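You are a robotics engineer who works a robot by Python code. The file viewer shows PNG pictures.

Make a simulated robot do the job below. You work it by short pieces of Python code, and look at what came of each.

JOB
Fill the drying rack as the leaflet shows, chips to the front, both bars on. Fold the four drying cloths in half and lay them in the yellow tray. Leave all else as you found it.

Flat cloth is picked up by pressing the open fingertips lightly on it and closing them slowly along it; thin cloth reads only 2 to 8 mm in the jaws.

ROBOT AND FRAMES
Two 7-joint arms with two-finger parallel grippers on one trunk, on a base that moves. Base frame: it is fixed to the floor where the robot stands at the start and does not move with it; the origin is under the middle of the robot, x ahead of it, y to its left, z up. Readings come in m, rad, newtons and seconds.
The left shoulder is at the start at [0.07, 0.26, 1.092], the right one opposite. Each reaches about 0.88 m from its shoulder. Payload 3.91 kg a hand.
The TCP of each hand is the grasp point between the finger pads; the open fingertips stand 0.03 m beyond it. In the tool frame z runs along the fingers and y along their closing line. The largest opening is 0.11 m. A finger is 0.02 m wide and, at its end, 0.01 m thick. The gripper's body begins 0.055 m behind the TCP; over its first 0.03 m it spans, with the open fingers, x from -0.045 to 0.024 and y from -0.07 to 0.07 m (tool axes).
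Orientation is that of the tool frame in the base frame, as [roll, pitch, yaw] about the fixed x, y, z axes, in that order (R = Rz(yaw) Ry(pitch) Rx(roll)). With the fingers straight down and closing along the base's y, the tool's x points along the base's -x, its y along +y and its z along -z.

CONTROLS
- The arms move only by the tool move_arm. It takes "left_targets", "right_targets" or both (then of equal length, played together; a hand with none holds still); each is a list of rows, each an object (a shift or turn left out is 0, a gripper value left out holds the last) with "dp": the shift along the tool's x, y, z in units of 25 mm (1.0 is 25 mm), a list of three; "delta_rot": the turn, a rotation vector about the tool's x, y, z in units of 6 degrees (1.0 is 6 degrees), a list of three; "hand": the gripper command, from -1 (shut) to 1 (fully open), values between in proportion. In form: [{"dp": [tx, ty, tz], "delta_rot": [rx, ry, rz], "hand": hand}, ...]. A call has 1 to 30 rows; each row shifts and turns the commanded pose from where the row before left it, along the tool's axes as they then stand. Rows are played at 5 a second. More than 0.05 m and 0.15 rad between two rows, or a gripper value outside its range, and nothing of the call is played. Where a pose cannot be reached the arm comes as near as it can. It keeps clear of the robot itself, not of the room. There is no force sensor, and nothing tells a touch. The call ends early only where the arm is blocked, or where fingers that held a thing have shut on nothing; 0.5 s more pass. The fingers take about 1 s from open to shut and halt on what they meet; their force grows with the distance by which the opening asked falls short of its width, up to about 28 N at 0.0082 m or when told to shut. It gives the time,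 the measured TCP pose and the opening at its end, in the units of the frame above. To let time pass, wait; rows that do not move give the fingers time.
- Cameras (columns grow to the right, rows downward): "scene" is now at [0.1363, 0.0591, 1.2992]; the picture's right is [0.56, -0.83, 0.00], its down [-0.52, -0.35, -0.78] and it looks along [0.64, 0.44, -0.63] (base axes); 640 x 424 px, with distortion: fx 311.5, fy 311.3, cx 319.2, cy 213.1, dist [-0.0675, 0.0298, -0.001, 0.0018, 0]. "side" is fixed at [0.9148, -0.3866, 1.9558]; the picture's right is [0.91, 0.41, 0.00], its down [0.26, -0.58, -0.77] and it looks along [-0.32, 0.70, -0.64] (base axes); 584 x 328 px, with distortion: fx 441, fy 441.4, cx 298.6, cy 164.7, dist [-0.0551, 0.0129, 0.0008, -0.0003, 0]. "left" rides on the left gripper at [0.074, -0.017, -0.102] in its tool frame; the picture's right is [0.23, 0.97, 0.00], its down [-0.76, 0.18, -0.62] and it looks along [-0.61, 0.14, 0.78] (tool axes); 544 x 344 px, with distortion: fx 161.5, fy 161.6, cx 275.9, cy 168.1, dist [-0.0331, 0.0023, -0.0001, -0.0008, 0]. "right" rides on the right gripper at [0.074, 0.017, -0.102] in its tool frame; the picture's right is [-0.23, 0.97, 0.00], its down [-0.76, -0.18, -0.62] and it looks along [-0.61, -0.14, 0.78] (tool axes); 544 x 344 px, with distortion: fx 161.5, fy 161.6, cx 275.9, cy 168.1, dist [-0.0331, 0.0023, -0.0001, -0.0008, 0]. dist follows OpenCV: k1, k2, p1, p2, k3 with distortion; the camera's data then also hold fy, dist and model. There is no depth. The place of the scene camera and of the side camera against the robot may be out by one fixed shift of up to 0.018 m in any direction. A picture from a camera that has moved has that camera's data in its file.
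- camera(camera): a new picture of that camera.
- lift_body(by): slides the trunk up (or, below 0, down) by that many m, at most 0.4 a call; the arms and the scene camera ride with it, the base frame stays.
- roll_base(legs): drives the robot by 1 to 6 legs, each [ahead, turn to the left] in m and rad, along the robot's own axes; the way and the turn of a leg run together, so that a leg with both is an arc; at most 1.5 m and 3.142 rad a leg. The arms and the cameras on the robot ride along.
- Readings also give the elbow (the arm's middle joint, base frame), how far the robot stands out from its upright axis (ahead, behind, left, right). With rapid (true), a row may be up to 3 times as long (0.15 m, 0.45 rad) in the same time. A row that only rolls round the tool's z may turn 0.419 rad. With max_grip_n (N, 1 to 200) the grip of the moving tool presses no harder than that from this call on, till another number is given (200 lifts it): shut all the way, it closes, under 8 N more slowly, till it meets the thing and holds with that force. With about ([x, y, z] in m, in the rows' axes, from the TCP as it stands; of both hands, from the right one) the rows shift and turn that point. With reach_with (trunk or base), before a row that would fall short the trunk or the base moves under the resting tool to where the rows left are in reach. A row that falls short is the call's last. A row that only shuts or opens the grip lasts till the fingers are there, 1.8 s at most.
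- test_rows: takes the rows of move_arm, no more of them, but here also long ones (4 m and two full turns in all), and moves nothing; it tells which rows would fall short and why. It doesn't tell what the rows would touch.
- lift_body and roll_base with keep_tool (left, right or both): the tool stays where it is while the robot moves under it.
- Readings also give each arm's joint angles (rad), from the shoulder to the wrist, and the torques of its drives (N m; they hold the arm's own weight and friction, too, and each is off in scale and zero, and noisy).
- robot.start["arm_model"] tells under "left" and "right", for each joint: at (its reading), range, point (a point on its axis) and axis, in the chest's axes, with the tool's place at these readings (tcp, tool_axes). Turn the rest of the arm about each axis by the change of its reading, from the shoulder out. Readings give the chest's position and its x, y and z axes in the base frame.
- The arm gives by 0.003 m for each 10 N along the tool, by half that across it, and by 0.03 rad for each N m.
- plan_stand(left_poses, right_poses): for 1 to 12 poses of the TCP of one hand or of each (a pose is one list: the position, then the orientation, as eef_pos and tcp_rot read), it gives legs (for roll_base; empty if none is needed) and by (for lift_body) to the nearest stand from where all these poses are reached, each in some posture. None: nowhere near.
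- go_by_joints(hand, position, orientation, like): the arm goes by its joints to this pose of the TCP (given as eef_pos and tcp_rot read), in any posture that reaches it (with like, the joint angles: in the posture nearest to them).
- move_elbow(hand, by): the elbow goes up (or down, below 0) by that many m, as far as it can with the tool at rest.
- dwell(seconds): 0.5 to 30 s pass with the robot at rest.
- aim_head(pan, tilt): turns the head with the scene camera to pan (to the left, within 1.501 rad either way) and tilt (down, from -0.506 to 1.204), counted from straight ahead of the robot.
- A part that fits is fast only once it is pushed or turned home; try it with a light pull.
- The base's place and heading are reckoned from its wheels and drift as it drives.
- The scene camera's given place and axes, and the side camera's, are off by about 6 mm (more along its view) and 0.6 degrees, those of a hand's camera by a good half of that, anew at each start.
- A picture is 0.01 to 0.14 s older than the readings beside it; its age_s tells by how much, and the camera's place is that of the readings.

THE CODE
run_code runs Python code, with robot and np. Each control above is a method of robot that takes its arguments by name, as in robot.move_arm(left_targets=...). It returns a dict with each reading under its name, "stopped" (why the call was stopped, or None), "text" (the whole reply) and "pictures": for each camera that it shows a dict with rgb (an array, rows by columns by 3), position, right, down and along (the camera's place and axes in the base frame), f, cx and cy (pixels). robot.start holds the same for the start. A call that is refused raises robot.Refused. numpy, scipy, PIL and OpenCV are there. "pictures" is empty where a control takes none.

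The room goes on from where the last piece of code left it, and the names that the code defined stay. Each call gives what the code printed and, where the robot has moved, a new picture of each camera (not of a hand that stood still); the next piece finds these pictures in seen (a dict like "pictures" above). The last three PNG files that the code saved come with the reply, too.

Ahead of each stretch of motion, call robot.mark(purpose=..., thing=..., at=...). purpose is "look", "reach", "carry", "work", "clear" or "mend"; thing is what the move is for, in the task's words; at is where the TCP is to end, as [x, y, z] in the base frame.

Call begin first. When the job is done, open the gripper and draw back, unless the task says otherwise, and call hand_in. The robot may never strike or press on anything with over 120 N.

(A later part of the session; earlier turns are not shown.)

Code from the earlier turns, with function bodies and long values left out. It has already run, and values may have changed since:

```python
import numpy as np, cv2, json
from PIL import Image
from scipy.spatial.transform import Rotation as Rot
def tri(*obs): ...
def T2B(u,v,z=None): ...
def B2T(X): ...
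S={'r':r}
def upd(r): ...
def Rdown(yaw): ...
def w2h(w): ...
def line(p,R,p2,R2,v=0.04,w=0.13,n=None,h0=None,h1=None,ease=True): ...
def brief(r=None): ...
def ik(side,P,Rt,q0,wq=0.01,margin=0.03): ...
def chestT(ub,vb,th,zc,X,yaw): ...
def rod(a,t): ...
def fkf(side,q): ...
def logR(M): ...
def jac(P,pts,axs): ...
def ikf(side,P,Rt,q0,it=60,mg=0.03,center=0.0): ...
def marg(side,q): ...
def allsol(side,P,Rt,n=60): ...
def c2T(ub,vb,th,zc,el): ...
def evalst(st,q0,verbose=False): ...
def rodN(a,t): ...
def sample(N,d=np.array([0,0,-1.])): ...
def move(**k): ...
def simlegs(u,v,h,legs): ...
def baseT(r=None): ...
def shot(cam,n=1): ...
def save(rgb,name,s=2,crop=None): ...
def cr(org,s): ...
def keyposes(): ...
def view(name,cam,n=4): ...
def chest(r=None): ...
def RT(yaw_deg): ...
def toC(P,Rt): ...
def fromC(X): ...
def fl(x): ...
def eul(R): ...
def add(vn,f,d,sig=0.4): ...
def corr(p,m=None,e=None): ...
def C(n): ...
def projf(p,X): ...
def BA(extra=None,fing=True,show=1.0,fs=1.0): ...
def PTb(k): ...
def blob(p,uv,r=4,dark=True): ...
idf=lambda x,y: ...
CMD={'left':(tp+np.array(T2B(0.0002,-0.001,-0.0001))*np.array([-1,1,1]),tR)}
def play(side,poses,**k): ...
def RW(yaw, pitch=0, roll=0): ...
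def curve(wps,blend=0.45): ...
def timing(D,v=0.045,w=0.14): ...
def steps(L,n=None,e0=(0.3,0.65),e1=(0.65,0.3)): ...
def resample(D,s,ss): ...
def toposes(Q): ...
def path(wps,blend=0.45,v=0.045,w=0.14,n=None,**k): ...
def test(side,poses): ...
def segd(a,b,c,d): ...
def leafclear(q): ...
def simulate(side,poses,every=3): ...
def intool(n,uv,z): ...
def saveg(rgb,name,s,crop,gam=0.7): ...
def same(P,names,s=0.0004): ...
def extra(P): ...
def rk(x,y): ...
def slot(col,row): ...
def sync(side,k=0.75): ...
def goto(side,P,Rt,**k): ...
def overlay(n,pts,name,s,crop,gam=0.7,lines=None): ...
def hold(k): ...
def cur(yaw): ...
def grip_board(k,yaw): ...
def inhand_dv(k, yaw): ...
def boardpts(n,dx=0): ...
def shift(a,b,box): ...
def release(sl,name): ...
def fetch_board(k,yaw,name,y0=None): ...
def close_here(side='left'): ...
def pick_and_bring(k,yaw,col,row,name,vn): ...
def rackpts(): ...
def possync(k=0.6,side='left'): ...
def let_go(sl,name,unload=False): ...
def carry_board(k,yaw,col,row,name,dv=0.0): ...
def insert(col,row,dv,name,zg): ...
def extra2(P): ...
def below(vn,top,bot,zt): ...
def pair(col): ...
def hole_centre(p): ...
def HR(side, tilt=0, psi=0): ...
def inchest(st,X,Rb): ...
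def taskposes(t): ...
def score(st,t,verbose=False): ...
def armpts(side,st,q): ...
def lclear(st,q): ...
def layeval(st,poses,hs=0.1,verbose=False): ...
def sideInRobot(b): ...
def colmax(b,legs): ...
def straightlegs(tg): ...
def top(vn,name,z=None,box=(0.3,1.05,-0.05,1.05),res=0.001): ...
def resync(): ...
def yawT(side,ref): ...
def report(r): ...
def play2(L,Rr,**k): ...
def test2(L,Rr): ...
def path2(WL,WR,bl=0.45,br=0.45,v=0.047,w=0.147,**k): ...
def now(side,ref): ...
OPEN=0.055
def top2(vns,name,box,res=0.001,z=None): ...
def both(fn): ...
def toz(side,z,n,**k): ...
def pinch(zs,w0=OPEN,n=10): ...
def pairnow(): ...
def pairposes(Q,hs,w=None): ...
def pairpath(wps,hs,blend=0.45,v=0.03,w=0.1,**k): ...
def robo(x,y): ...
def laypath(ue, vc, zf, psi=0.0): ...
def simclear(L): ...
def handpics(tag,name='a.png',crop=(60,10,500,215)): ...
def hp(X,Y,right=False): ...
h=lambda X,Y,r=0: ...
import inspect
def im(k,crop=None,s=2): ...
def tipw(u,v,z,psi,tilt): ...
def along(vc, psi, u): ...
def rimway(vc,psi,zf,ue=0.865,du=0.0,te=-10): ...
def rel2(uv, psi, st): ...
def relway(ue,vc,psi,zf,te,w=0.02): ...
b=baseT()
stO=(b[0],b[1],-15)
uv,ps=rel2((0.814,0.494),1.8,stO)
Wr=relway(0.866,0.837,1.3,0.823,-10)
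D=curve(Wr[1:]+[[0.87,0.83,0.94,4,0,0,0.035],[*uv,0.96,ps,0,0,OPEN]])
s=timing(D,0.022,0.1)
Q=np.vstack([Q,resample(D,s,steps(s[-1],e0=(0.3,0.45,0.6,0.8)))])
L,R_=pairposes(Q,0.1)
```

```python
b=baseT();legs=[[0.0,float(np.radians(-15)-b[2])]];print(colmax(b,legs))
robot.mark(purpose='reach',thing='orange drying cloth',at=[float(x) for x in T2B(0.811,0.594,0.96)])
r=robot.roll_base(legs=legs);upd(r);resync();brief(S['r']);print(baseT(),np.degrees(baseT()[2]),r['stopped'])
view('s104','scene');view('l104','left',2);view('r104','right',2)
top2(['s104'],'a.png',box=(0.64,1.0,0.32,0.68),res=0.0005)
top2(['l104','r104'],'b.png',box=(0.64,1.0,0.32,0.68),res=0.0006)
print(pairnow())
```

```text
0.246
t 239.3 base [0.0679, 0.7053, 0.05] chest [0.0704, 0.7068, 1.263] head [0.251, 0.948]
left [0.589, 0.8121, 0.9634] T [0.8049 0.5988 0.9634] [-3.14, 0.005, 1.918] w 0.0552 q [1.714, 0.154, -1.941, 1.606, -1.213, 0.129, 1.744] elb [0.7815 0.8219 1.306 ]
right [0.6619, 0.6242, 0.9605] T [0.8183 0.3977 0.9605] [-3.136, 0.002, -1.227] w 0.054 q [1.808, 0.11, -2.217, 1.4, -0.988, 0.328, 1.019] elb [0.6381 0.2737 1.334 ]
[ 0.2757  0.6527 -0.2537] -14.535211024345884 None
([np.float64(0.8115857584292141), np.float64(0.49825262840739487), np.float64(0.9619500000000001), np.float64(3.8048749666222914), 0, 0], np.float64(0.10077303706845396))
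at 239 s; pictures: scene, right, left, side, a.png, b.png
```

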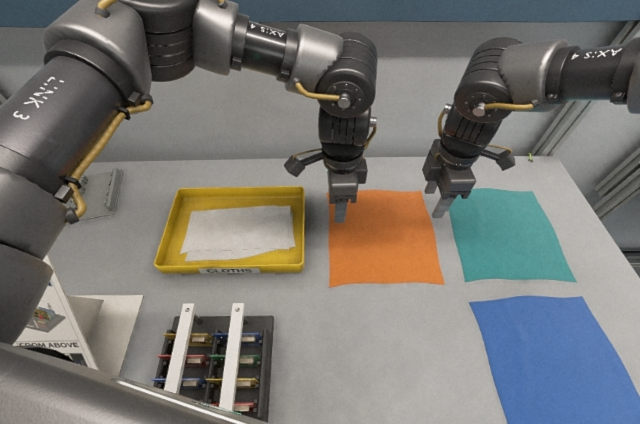

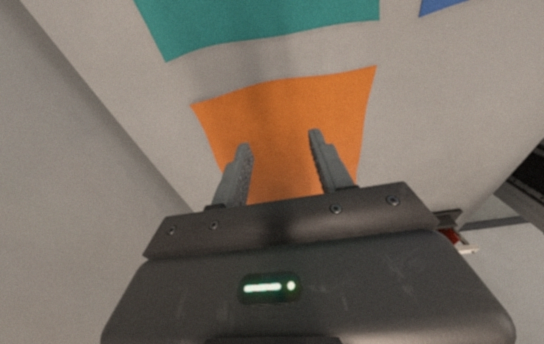

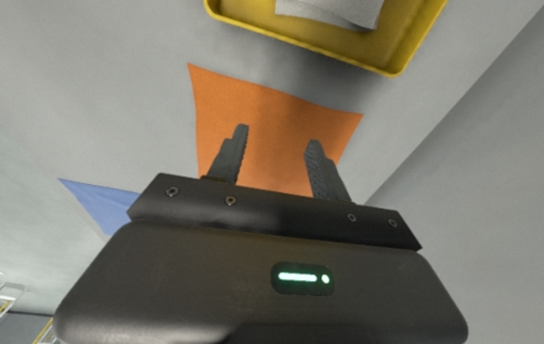

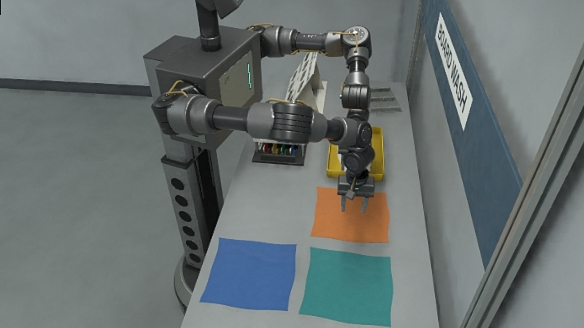

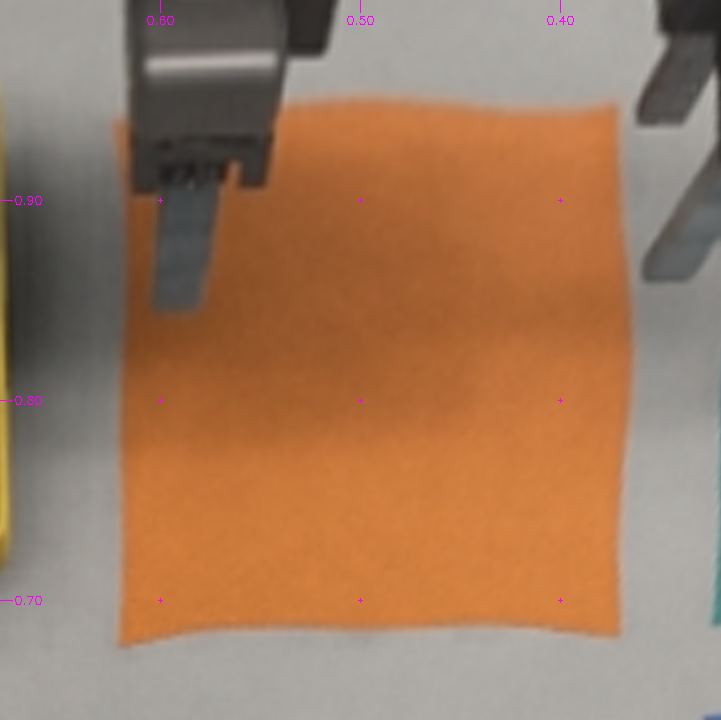

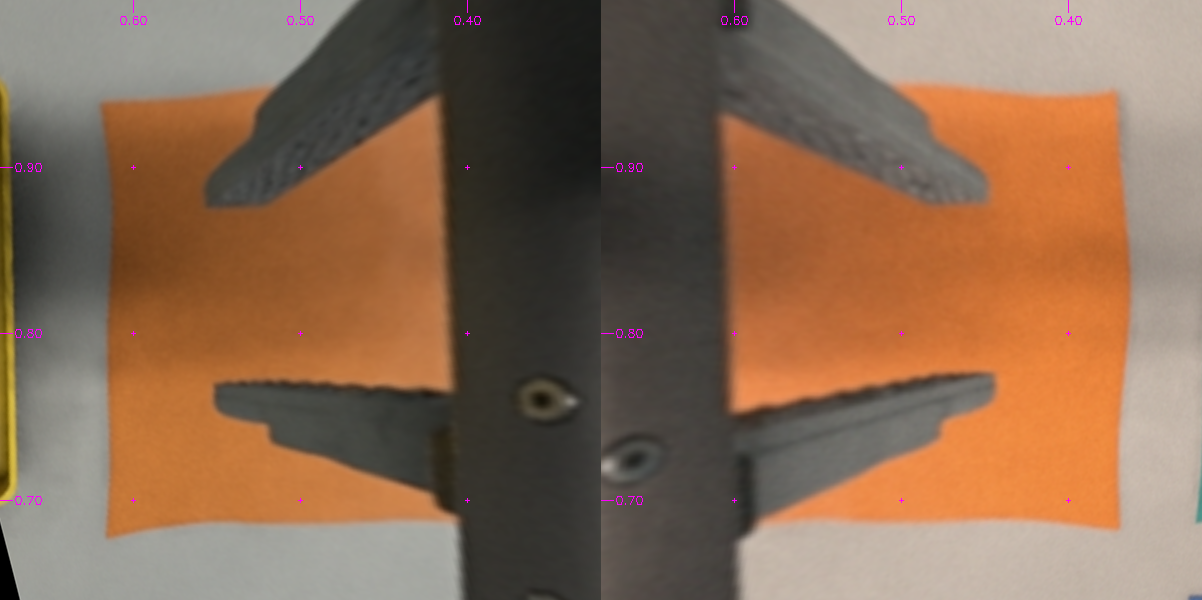

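```python
def down(pl,pr,z=0.8497):
    pl,pr=np.array(pl),np.array(pr);d=pl-pr;ps=np.degrees(np.arctan2(-d[0],d[1]));out=[]
    z0=max(CMD['left'][0][2],CMD['right'][0][2]);n=int(np.ceil((z0-0.862)/0.028))+1
    for side,p in(('left',pl),('right',pr)):
        p0,R0=CMD[side];R1=HR(side,0,ps);P1=T2B(*p,0.862);o=[]
        ss=steps(1.0,n=n,e0=(0.45,0.85),e1=(0.7,))
        rv=Rot.from_matrix(R0.T@R1).as_rotvec()
        for s in ss:
            f=min(1,s*1.25);P=p0+(P1-p0)*f;P[2]=p0[2]+(P1[2]-p0[2])*s
            o.append((P,R0@Rot.from_rotvec(rv*f).as_matrix(),w2h(OPEN)))
        for zz in(0.855,0.8515,z):o.append((T2B(*p,zz),R1,w2h(OPEN)))
        out.append(o)
    return out
L,R_=down((0.810,0.590),(0.8165,0.390));
robot.mark(purpose='reach',thing='orange drying cloth',at=[float(x) for x in L[-1][0]])
play2(L,R_)
view('l105','left',2);view('r105','right',2)
top2(['l105','r105'],'b.png',box=(0.64,1.0,0.32,0.68),res=0.0006)
```

```text
left T [0.8097 0.59   0.8516] err [-0.3 -0.   1.9] mrad [ 0. -4.  2.] w 0.0552 q [1.506, 0.082, -2.033, 1.391, -1.1, 0.014, 1.613] elb [0.78 0.8  1.22]
right T [0.8165 0.3897 0.8514] err [-0.  -0.3  1.7] mrad [ 0. -4.  1.] w 0.054 q [1.552, 0.101, -2.178, 1.213, -0.984, 0.182, 0.888] elb [0.65 0.28 1.24]
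zc 1.2624 t 241.2
at 241 s; pictures: scene, right, left, side, b.png
```

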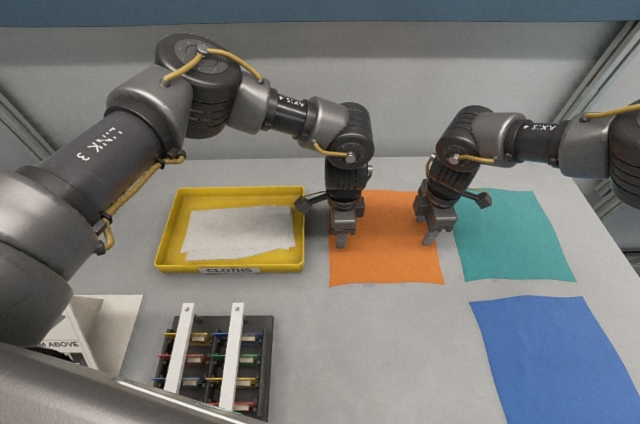

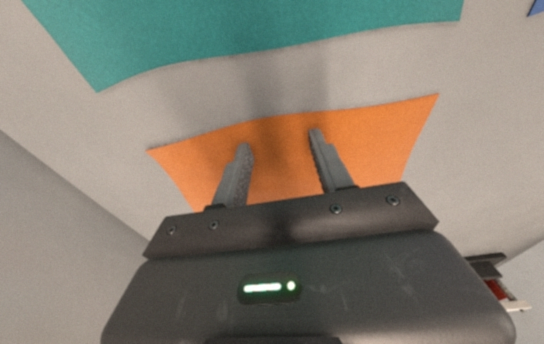

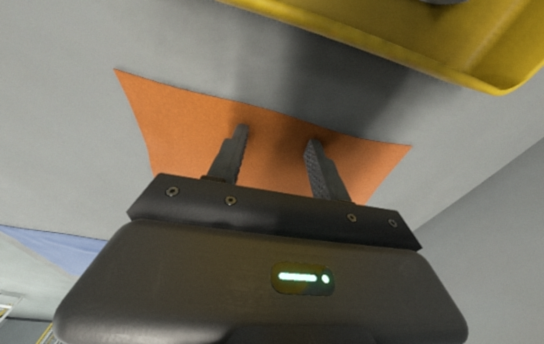

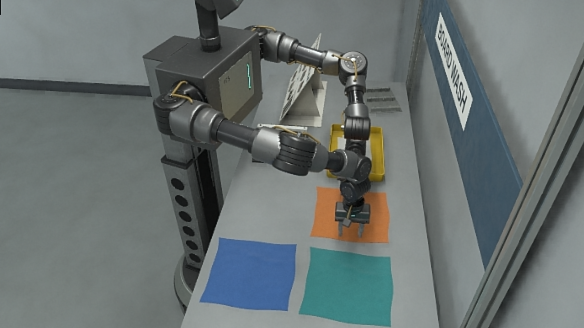

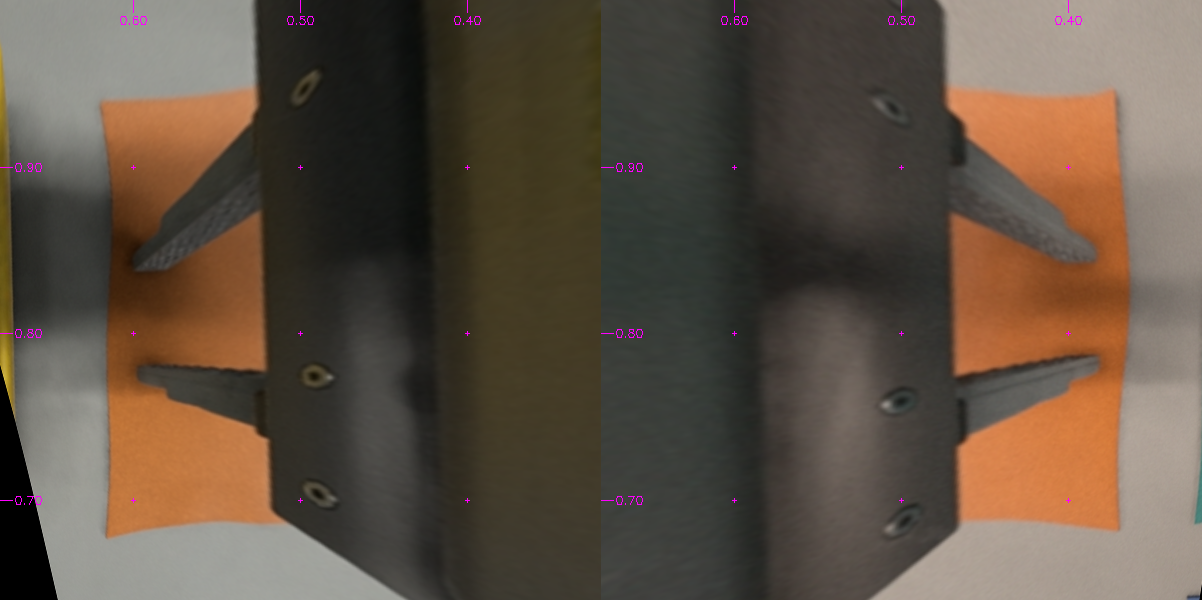

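```python
pinch({'left':0.8497,'right':0.8496})
view('l106','left',2);view('r106','right',2);view('s106','scene')
top2(['l106','r106'],'b.png',box=(0.64,1.0,0.32,0.68),res=0.0006)
handpics('106','a.png')
```

```text
left T [0.8081 0.5893 0.8516] err [-1.9 -0.7  1.9] mrad [ 0. -1.  1.] w 0.0061 q [1.504, 0.08, -2.032, 1.389, -1.101, 0.017, 1.613] elb [0.78 0.8  1.22]
right T [0.8153 0.3902 0.8515] err [-1.2  0.2  1.9] mrad [-2. -4.  3.] w 0.0023 q [1.552, 0.103, -2.176, 1.218, -0.986, 0.178, 0.888] elb [0.64 0.28 1.24]
zc 1.2623 t 250.6
at 251 s; pictures: scene, right, left, side, b.png, a.png
```

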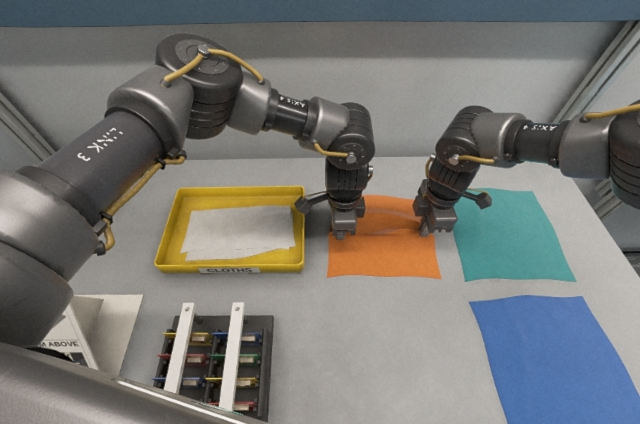

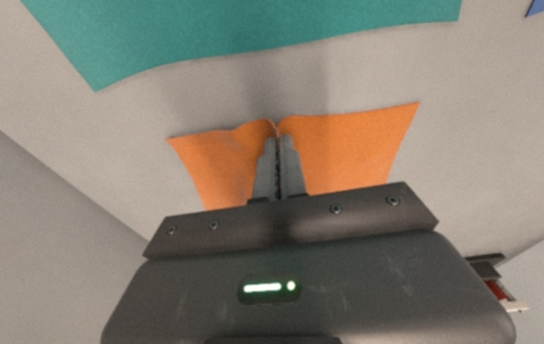

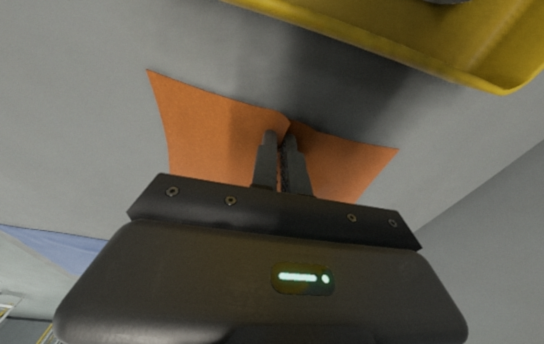

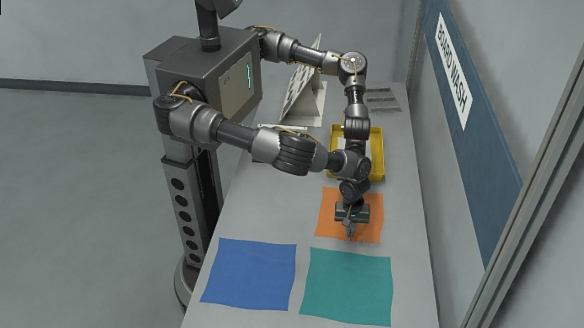

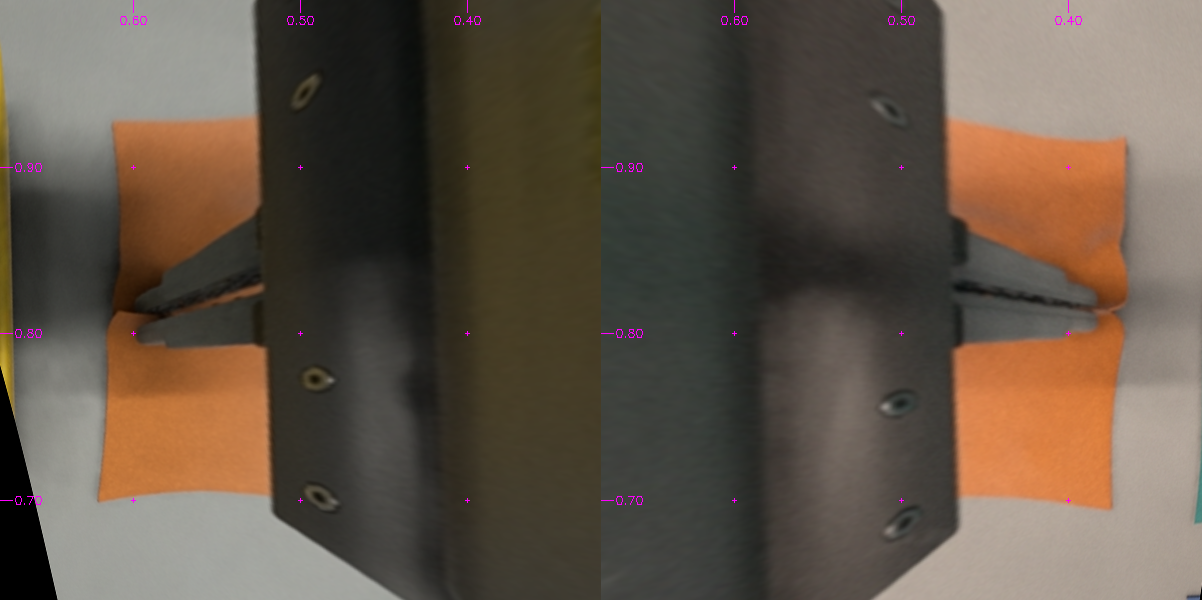

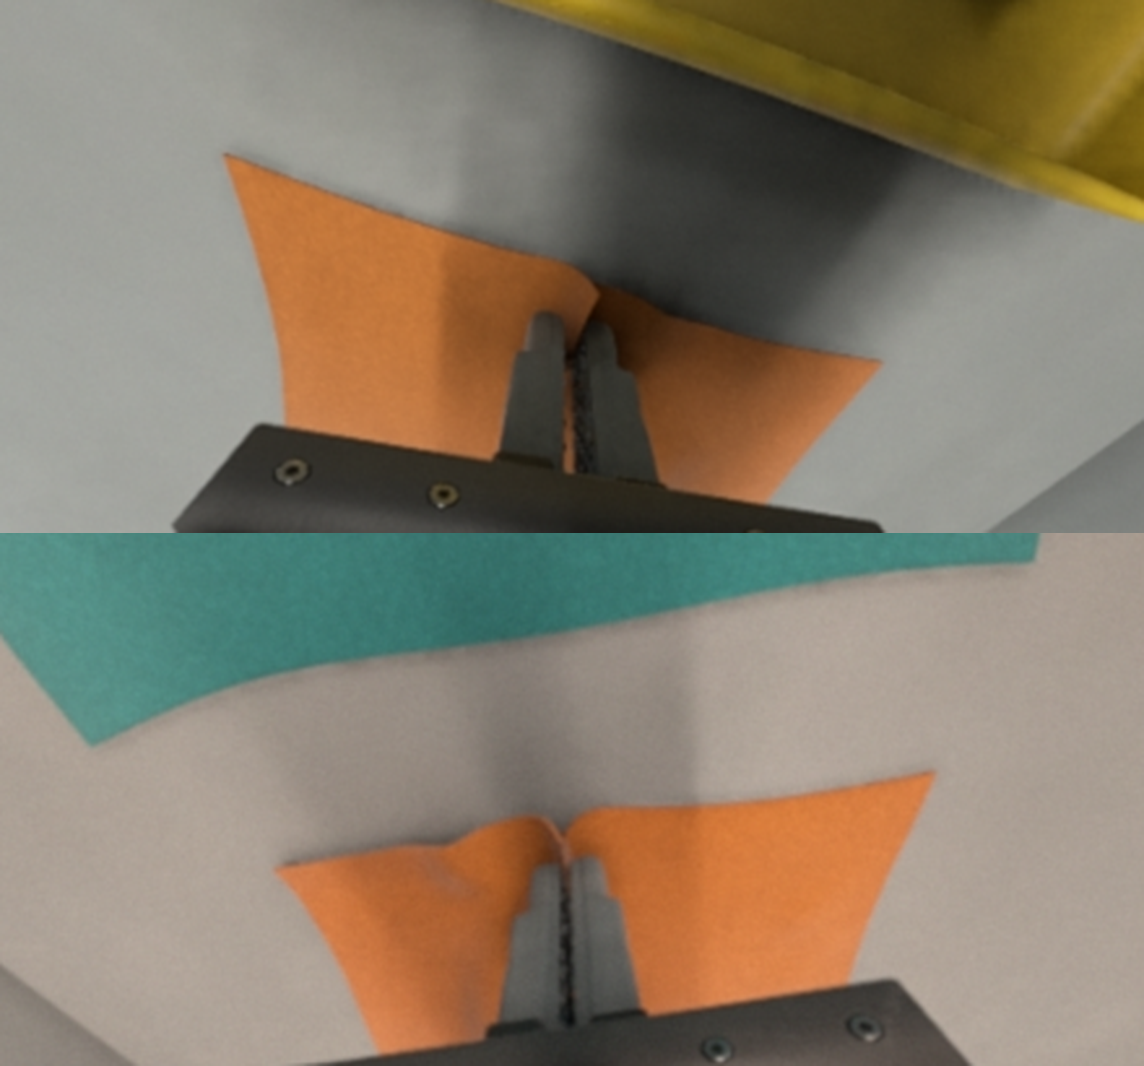

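```python
def clearat(L,st):
    q=np.array(S['r']['left_joint angles'])
    for p_ in L:q,e,er,pts=ikf('left',*toC(p_[0],p_[1]),q,mg=0.08)
    return [round(float(lclear((st[0],st[1],np.radians(st[2]+d),S['r']['chest position'][2]),q)),3) for d in(-10,-5,0,3)],q.round(2)
stT=(0.281,0.6515,13.4)
c,hs=pairnow();print(c,hs)
uv,ps=rel2((0.715,0.805),1.3,stT);print(uv,ps)
L,R_=pairpath([c,[c[0],c[1],1.005,c[3],0,0],[*uv,1.035,ps,-15,0]],hs,blend=[0.05],v=0.02,w=0.07)
test2(L,R_);print(clearat(L,stT))
```

```text
[np.float64(0.81325), np.float64(0.49), np.float64(0.84965), np.float64(1.861457630466715), 0, 0] 0.10005279856155946
[np.float64(0.7310463780355372), np.float64(0.5850174775510314)] -26.635211024345885
18 every row is in reach
([0.239, 0.196, 0.153, 0.128], array([ 1.86,  0.27, -1.94,  1.71, -1.35,  0.48,  1.17]))
at 251 s; pictures: scene, side
```

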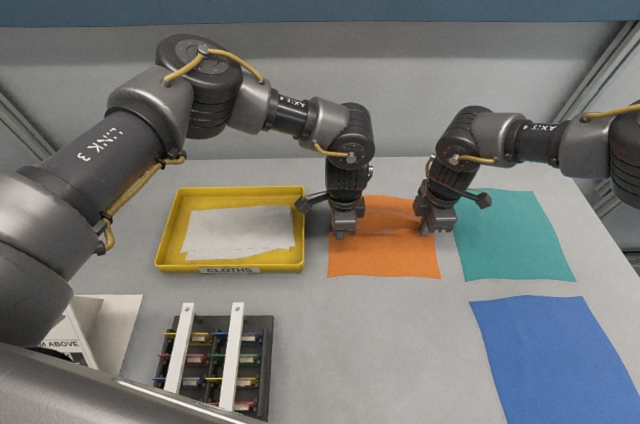

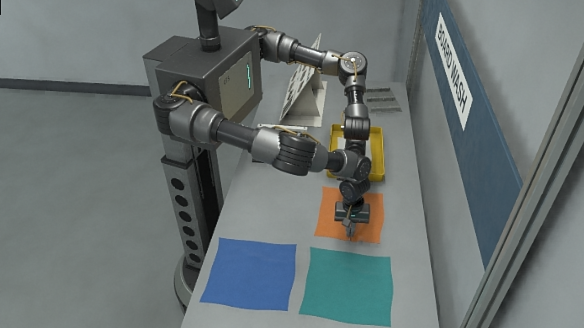

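```python
L,R_=pairpath([c,[c[0],c[1],1.02,c[3],0,0],[*uv,1.035,ps,-15,0]],hs,blend=[0.05],v=0.02,w=0.07)
robot.mark(purpose='work',thing='orange drying cloth',at=[float(x) for x in L[-1][0]])
play2(L,R_)
view('s107','scene');handpics('107','a.png')
Image.fromarray(im('s107',(180,100,460,330),4)).save('b.png')
```

```text
left T [0.7755 0.6739 1.0343] err [-0.4 -0.5 -0.7] mrad [ 5.  2. -2.] w 0.0021 q [1.906, 0.253, -2.021, 1.724, -1.267, 0.513, 1.197] elb [0.77 0.86 1.37]
right T [0.6856 0.4945 1.0347] err [-0.6 -1.1 -0.3] mrad [ 1. -2.  1.] w 0.0023 q [1.813, 0.173, -1.82, 1.805, -1.237, 0.435, 1.862] elb [0.63 0.26 1.35]
zc 1.2629 t 254.7
at 256 s; pictures: scene, right, left, side, a.png, b.png
```

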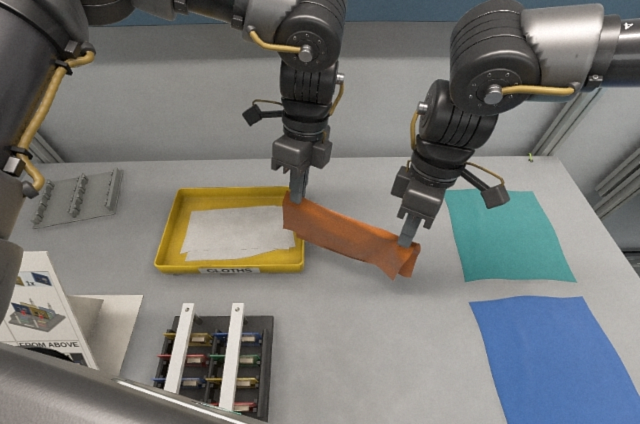

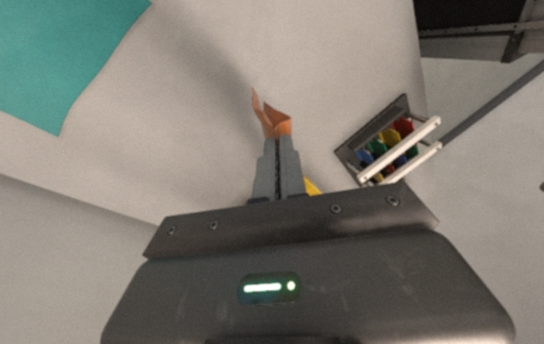

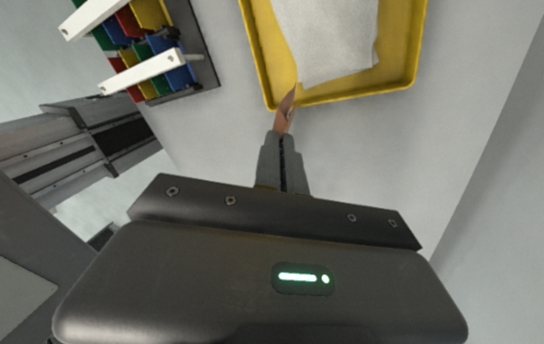

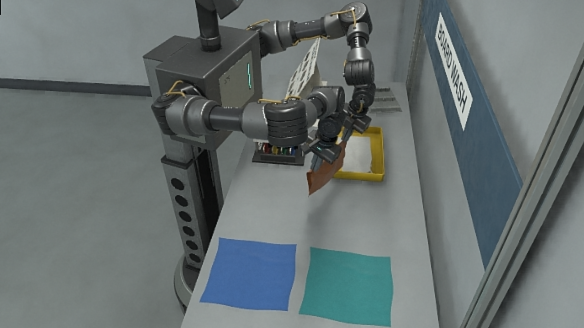

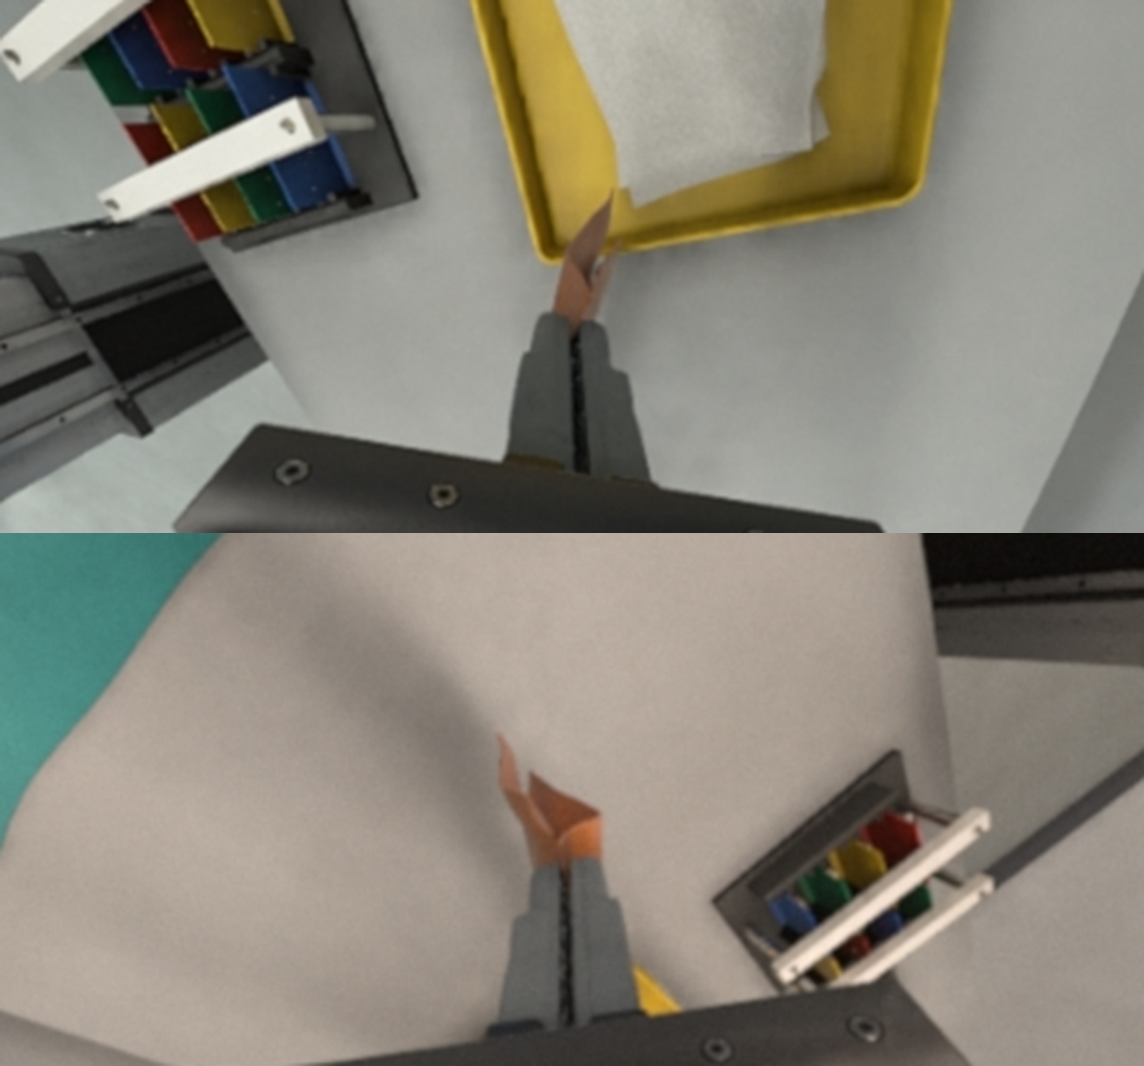

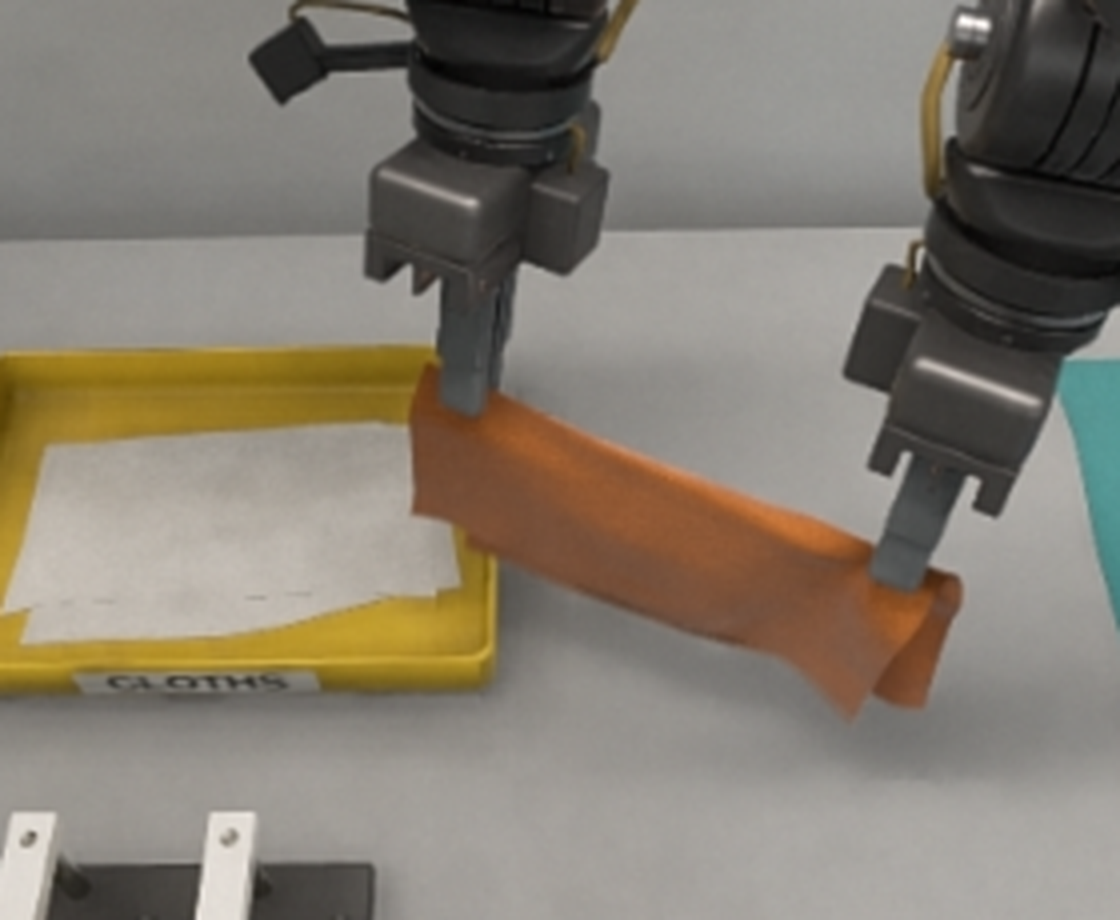

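```python
def inpair(X,c):
    X=np.array(B2T(X))-np.array(c[:3]);a=np.radians(c[3]);return np.array([X[0]*np.cos(a)+X[1]*np.sin(a),-X[0]*np.sin(a)+X[1]*np.cos(a),X[2]])
```

```text
at 256 s; pictures: none, as the robot has not moved
```

```python
c,hs=pairnow()
for nm,sp,hc,hp in[('nearL',(283.25,228.25),'l107',(295.4,83.8)),('farL',(296.75,236.25),'l107',(299.2,103.1)),('nearR',(392.75,280.5),'r107',(263.8,101.9)),('farR',(410.5,277),'r107',(251.9,86.9))]:
    X,e=tri((C('s107'),sp),(C(hc),hp));print(nm,inpair(X,c).round(4),e)
```

```text
nearL [-0.02    0.1346 -0.1339] [0.002, 0.002]
farL [-0.0101  0.1075 -0.1586] [0.0037, 0.0037]
nearR [-0.0213 -0.108  -0.1518] [0.0005, 0.0005]
farR [-0.0089 -0.1356 -0.1336] [0.0004, 0.0004]
at 256 s; pictures: none, as the robot has not moved
```

```python
A=np.hstack([im('l106',(245,95,325,165),7),im('r106',(215,95,315,165),7)])
B=np.hstack([im('l107',(245,75,325,145),7),im('r107',(215,75,315,145),7)])
Image.fromarray(np.vstack([A,B])).save('a.png')
Image.fromarray(np.vstack([im('s106',(310,180,460,285),7.)])).save('b.png')
Image.fromarray(np.hstack([im('l107',(290,0,400,100),7),im('r103',(240,110,340,210),7)])).save('c.png')
```

```text
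at 256 s; pictures: a.png, b.png, c.png
```

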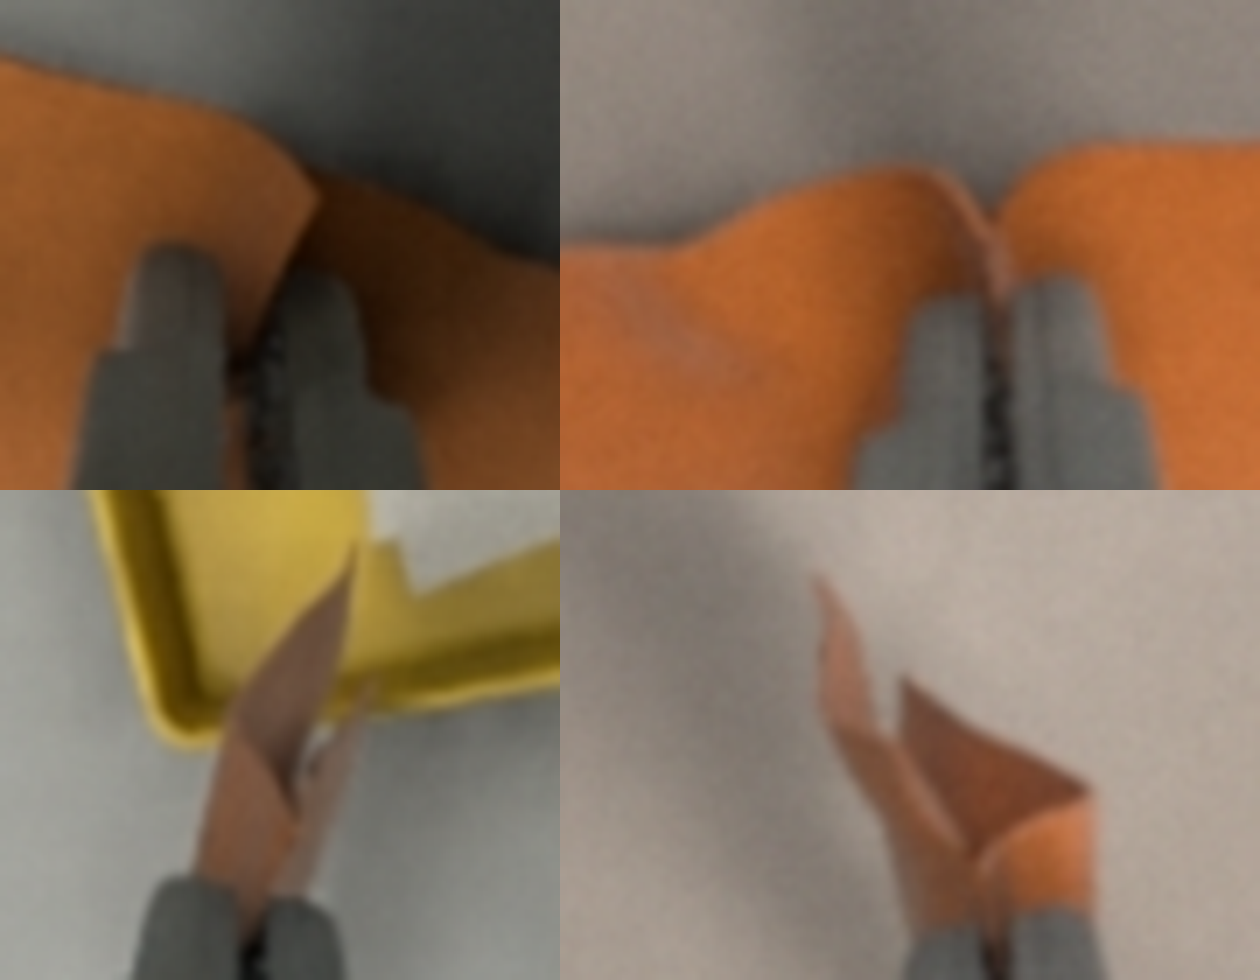

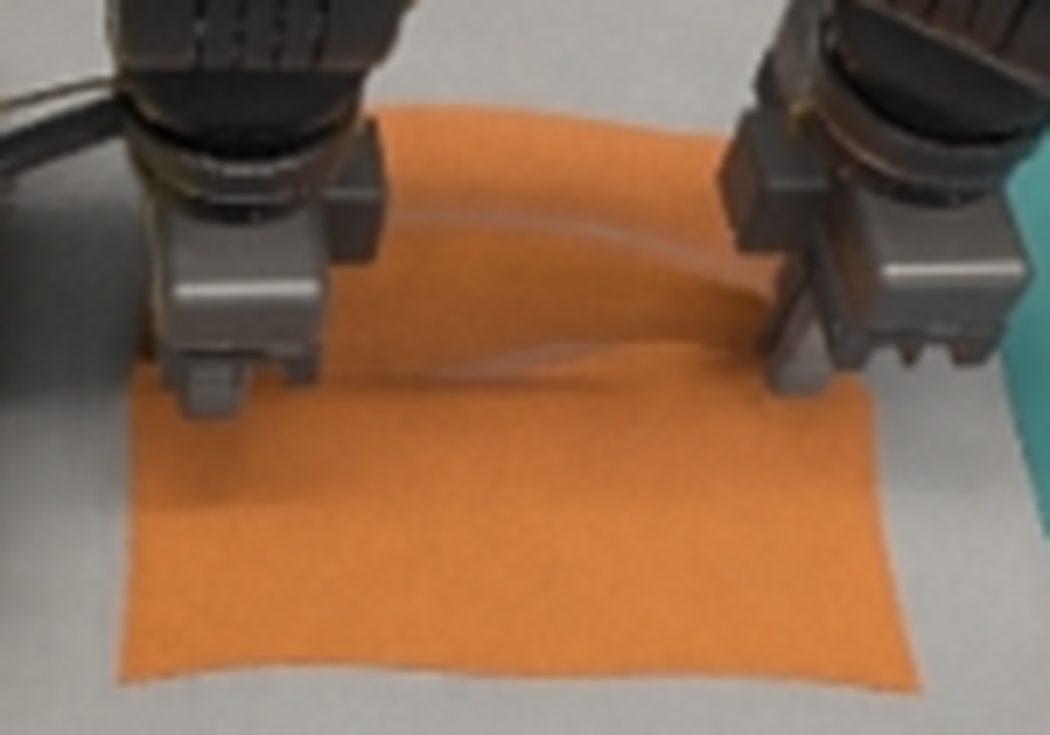

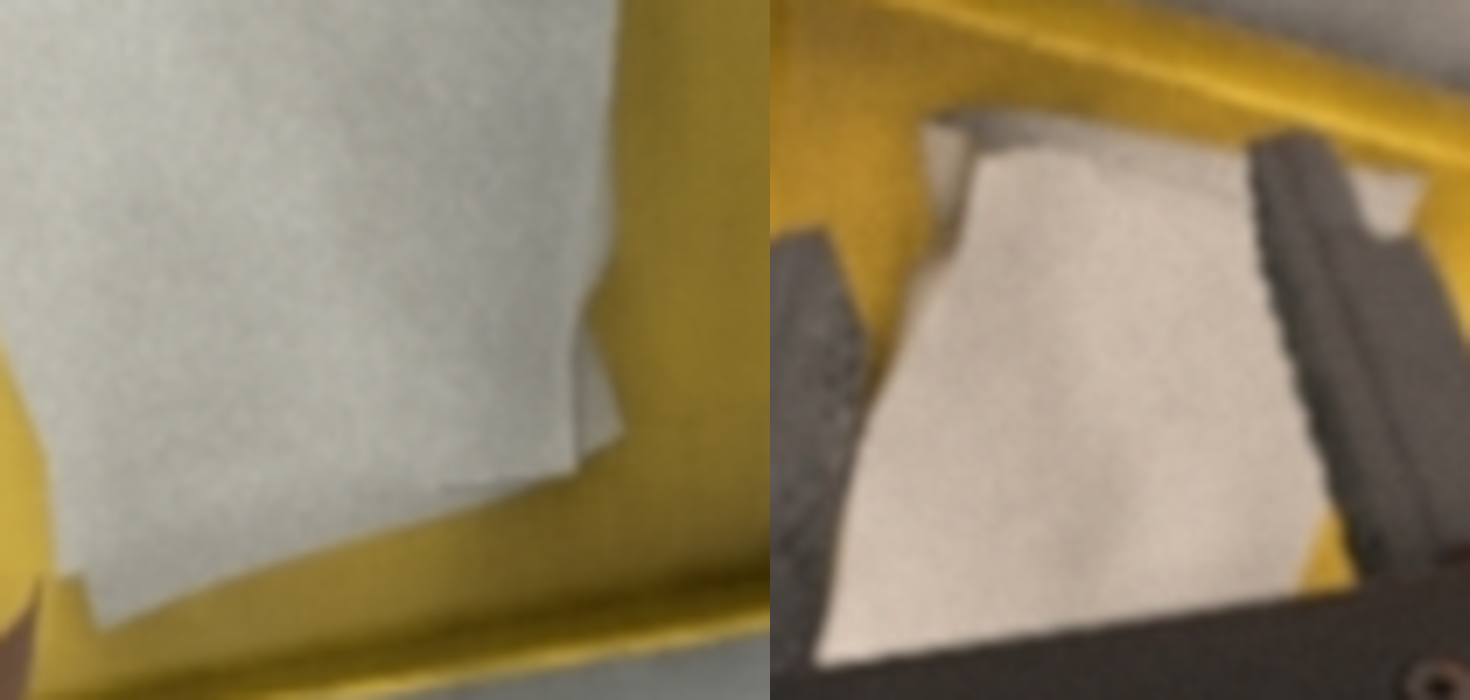

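```python
c,hs=pairnow();c[4]=-15;ps=-8.0
def ln(s,v0=0.515,u0=0.70): return u0+s*np.cos(np.radians(ps)),v0+s*np.sin(np.radians(ps))
W=[c,tipw(*ln(0.0),0.955,ps,-15),tipw(*ln(0.06),0.92,ps,-15),tipw(*ln(0.125),0.86,ps,-12),tipw(*ln(0.16),0.8186+0.011,ps,-10)]
L,R_=pairpath(W,hs,v=0.018,w=0.08)
if test2(L,R_):
    robot.mark(purpose='mend',thing='orange drying cloth',at=[float(x) for x in R_[-1][0]])
    play2(L,R_)
    view('s108','scene');handpics('108','b.png')
    top2(['s108'],'a.png',box=(0.66,0.96,0.31,0.68),res=0.0005)
```

```text
18 every row is in reach
left T [0.8774 0.592  0.8591] err [-0.2  0.2 -0. ] mrad [ 4.  1. -5.] w 0.0021 q [1.52, -0.086, -2.271, 0.841, -1.068, 0.56, 1.134] elb [0.76 0.74 1.22]
right T [0.8498 0.3933 0.8592] err [ 0.1 -0.4  0.1] mrad [ 0.  0. -0.] w 0.0023 q [1.494, -0.155, -2.416, 0.644, -1.066, 0.709, 0.834] elb [0.66 0.37 1.21]
zc 1.2627 t 259.6
at 260 s; pictures: scene, right, left, side, b.png, a.png
```

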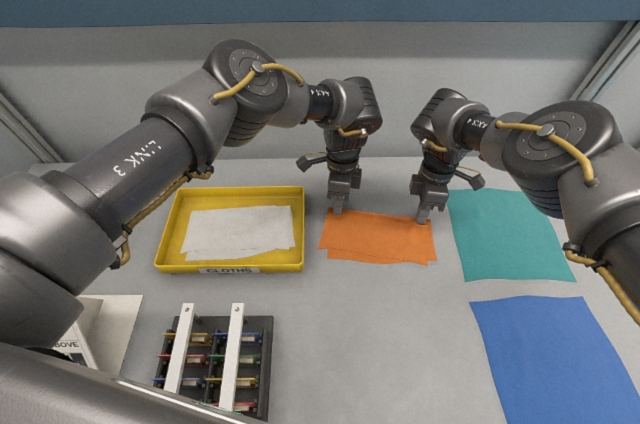

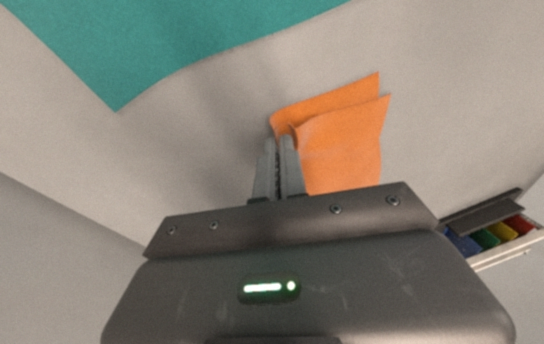

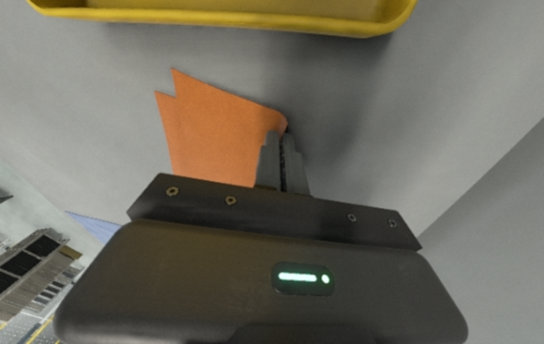

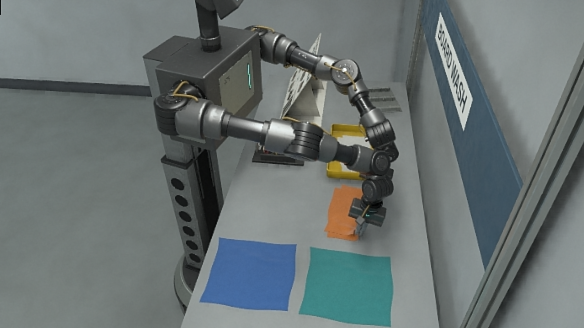

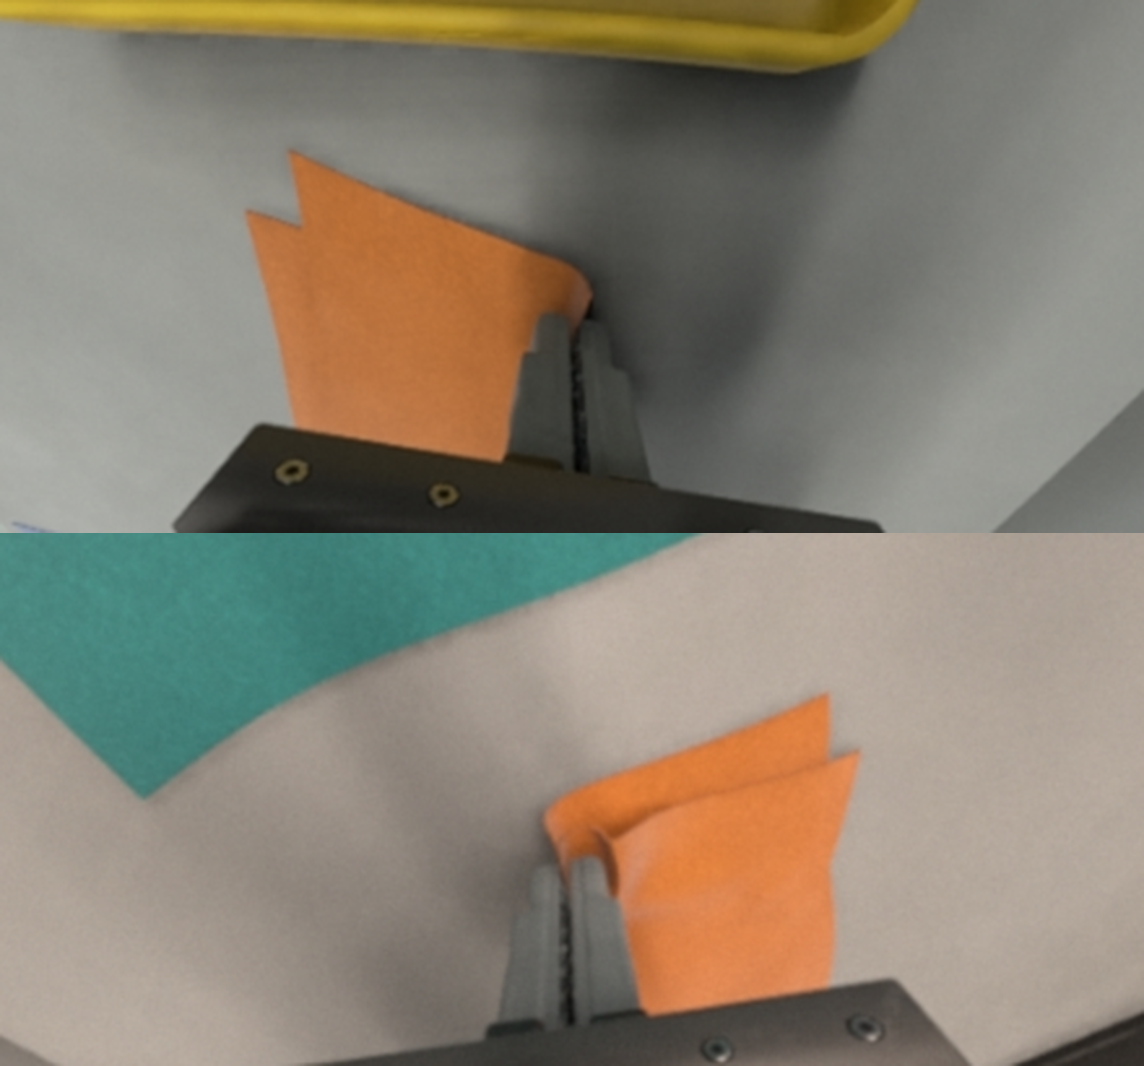

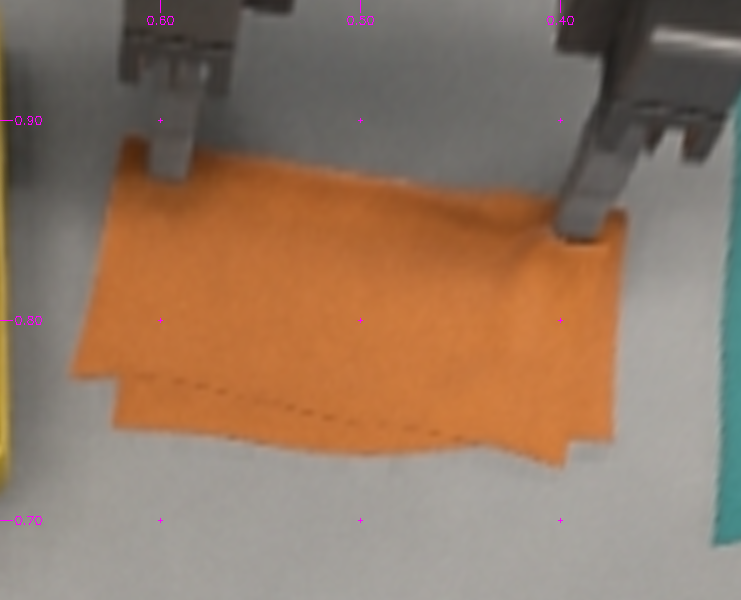

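```python
pr=np.array(B2T(CMD['right'][0]));tip0=np.array([pr[0]+0.03*np.sin(np.radians(-10))*np.cos(np.radians(ps)),pr[1]+0.03*np.sin(np.radians(-10))*np.sin(np.radians(ps))]);print(tip0)
ex=np.array([np.cos(np.radians(ps)),np.sin(np.radians(ps))]);ey=np.array([-ex[1],ex[0]])
def rp(x,h,tilt,w,y=0.0,psi=None,side='right',t0=None):
    psi=ps if psi is None else psi;R=HR(side,tilt,psi);t=(tip0 if t0 is None else t0)+x*ex+y*ey
    return (T2B(t[0],t[1],0.8186+h)-0.03*R[:,2],R,w2h(w) if w>0 else -1)
P=[rp(0.002,0.011,-10,0.014),rp(0.006,0.012,-9,0.022),rp(0.009,0.015,-7,0.028),rp(0.011,0.022,-4,0.036),rp(0.008,0.031,-2,0.045),rp(0.002,0.036,-2,0.05)]
robot.mark(purpose='mend',thing='orange drying cloth',at=[float(x) for x in P[-1][0]])
play('right',P)
view('s109','scene');view('r109','right',3)
top2(['s109','r109'],'a.png',box=(0.70,0.92,0.33,0.5),res=0.0003,z=0.8236)
Image.fromarray(im('r109',(190,50,410,210),5)).save('b.png')
```

```text
[0.8446 0.3944]
right T [0.847  0.393  0.8838] err mm [-0.6 -1.  -0.8] mrad [-2. -0. -0.] w 0.0502 q [1.578, 0.026, -2.147, 1.012, -1.093, 0.325, 0.942] elb [0.652 0.305 1.245] zc 1.2597 t 262.0
at 262 s; pictures: scene, right, side, a.png, b.png
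```

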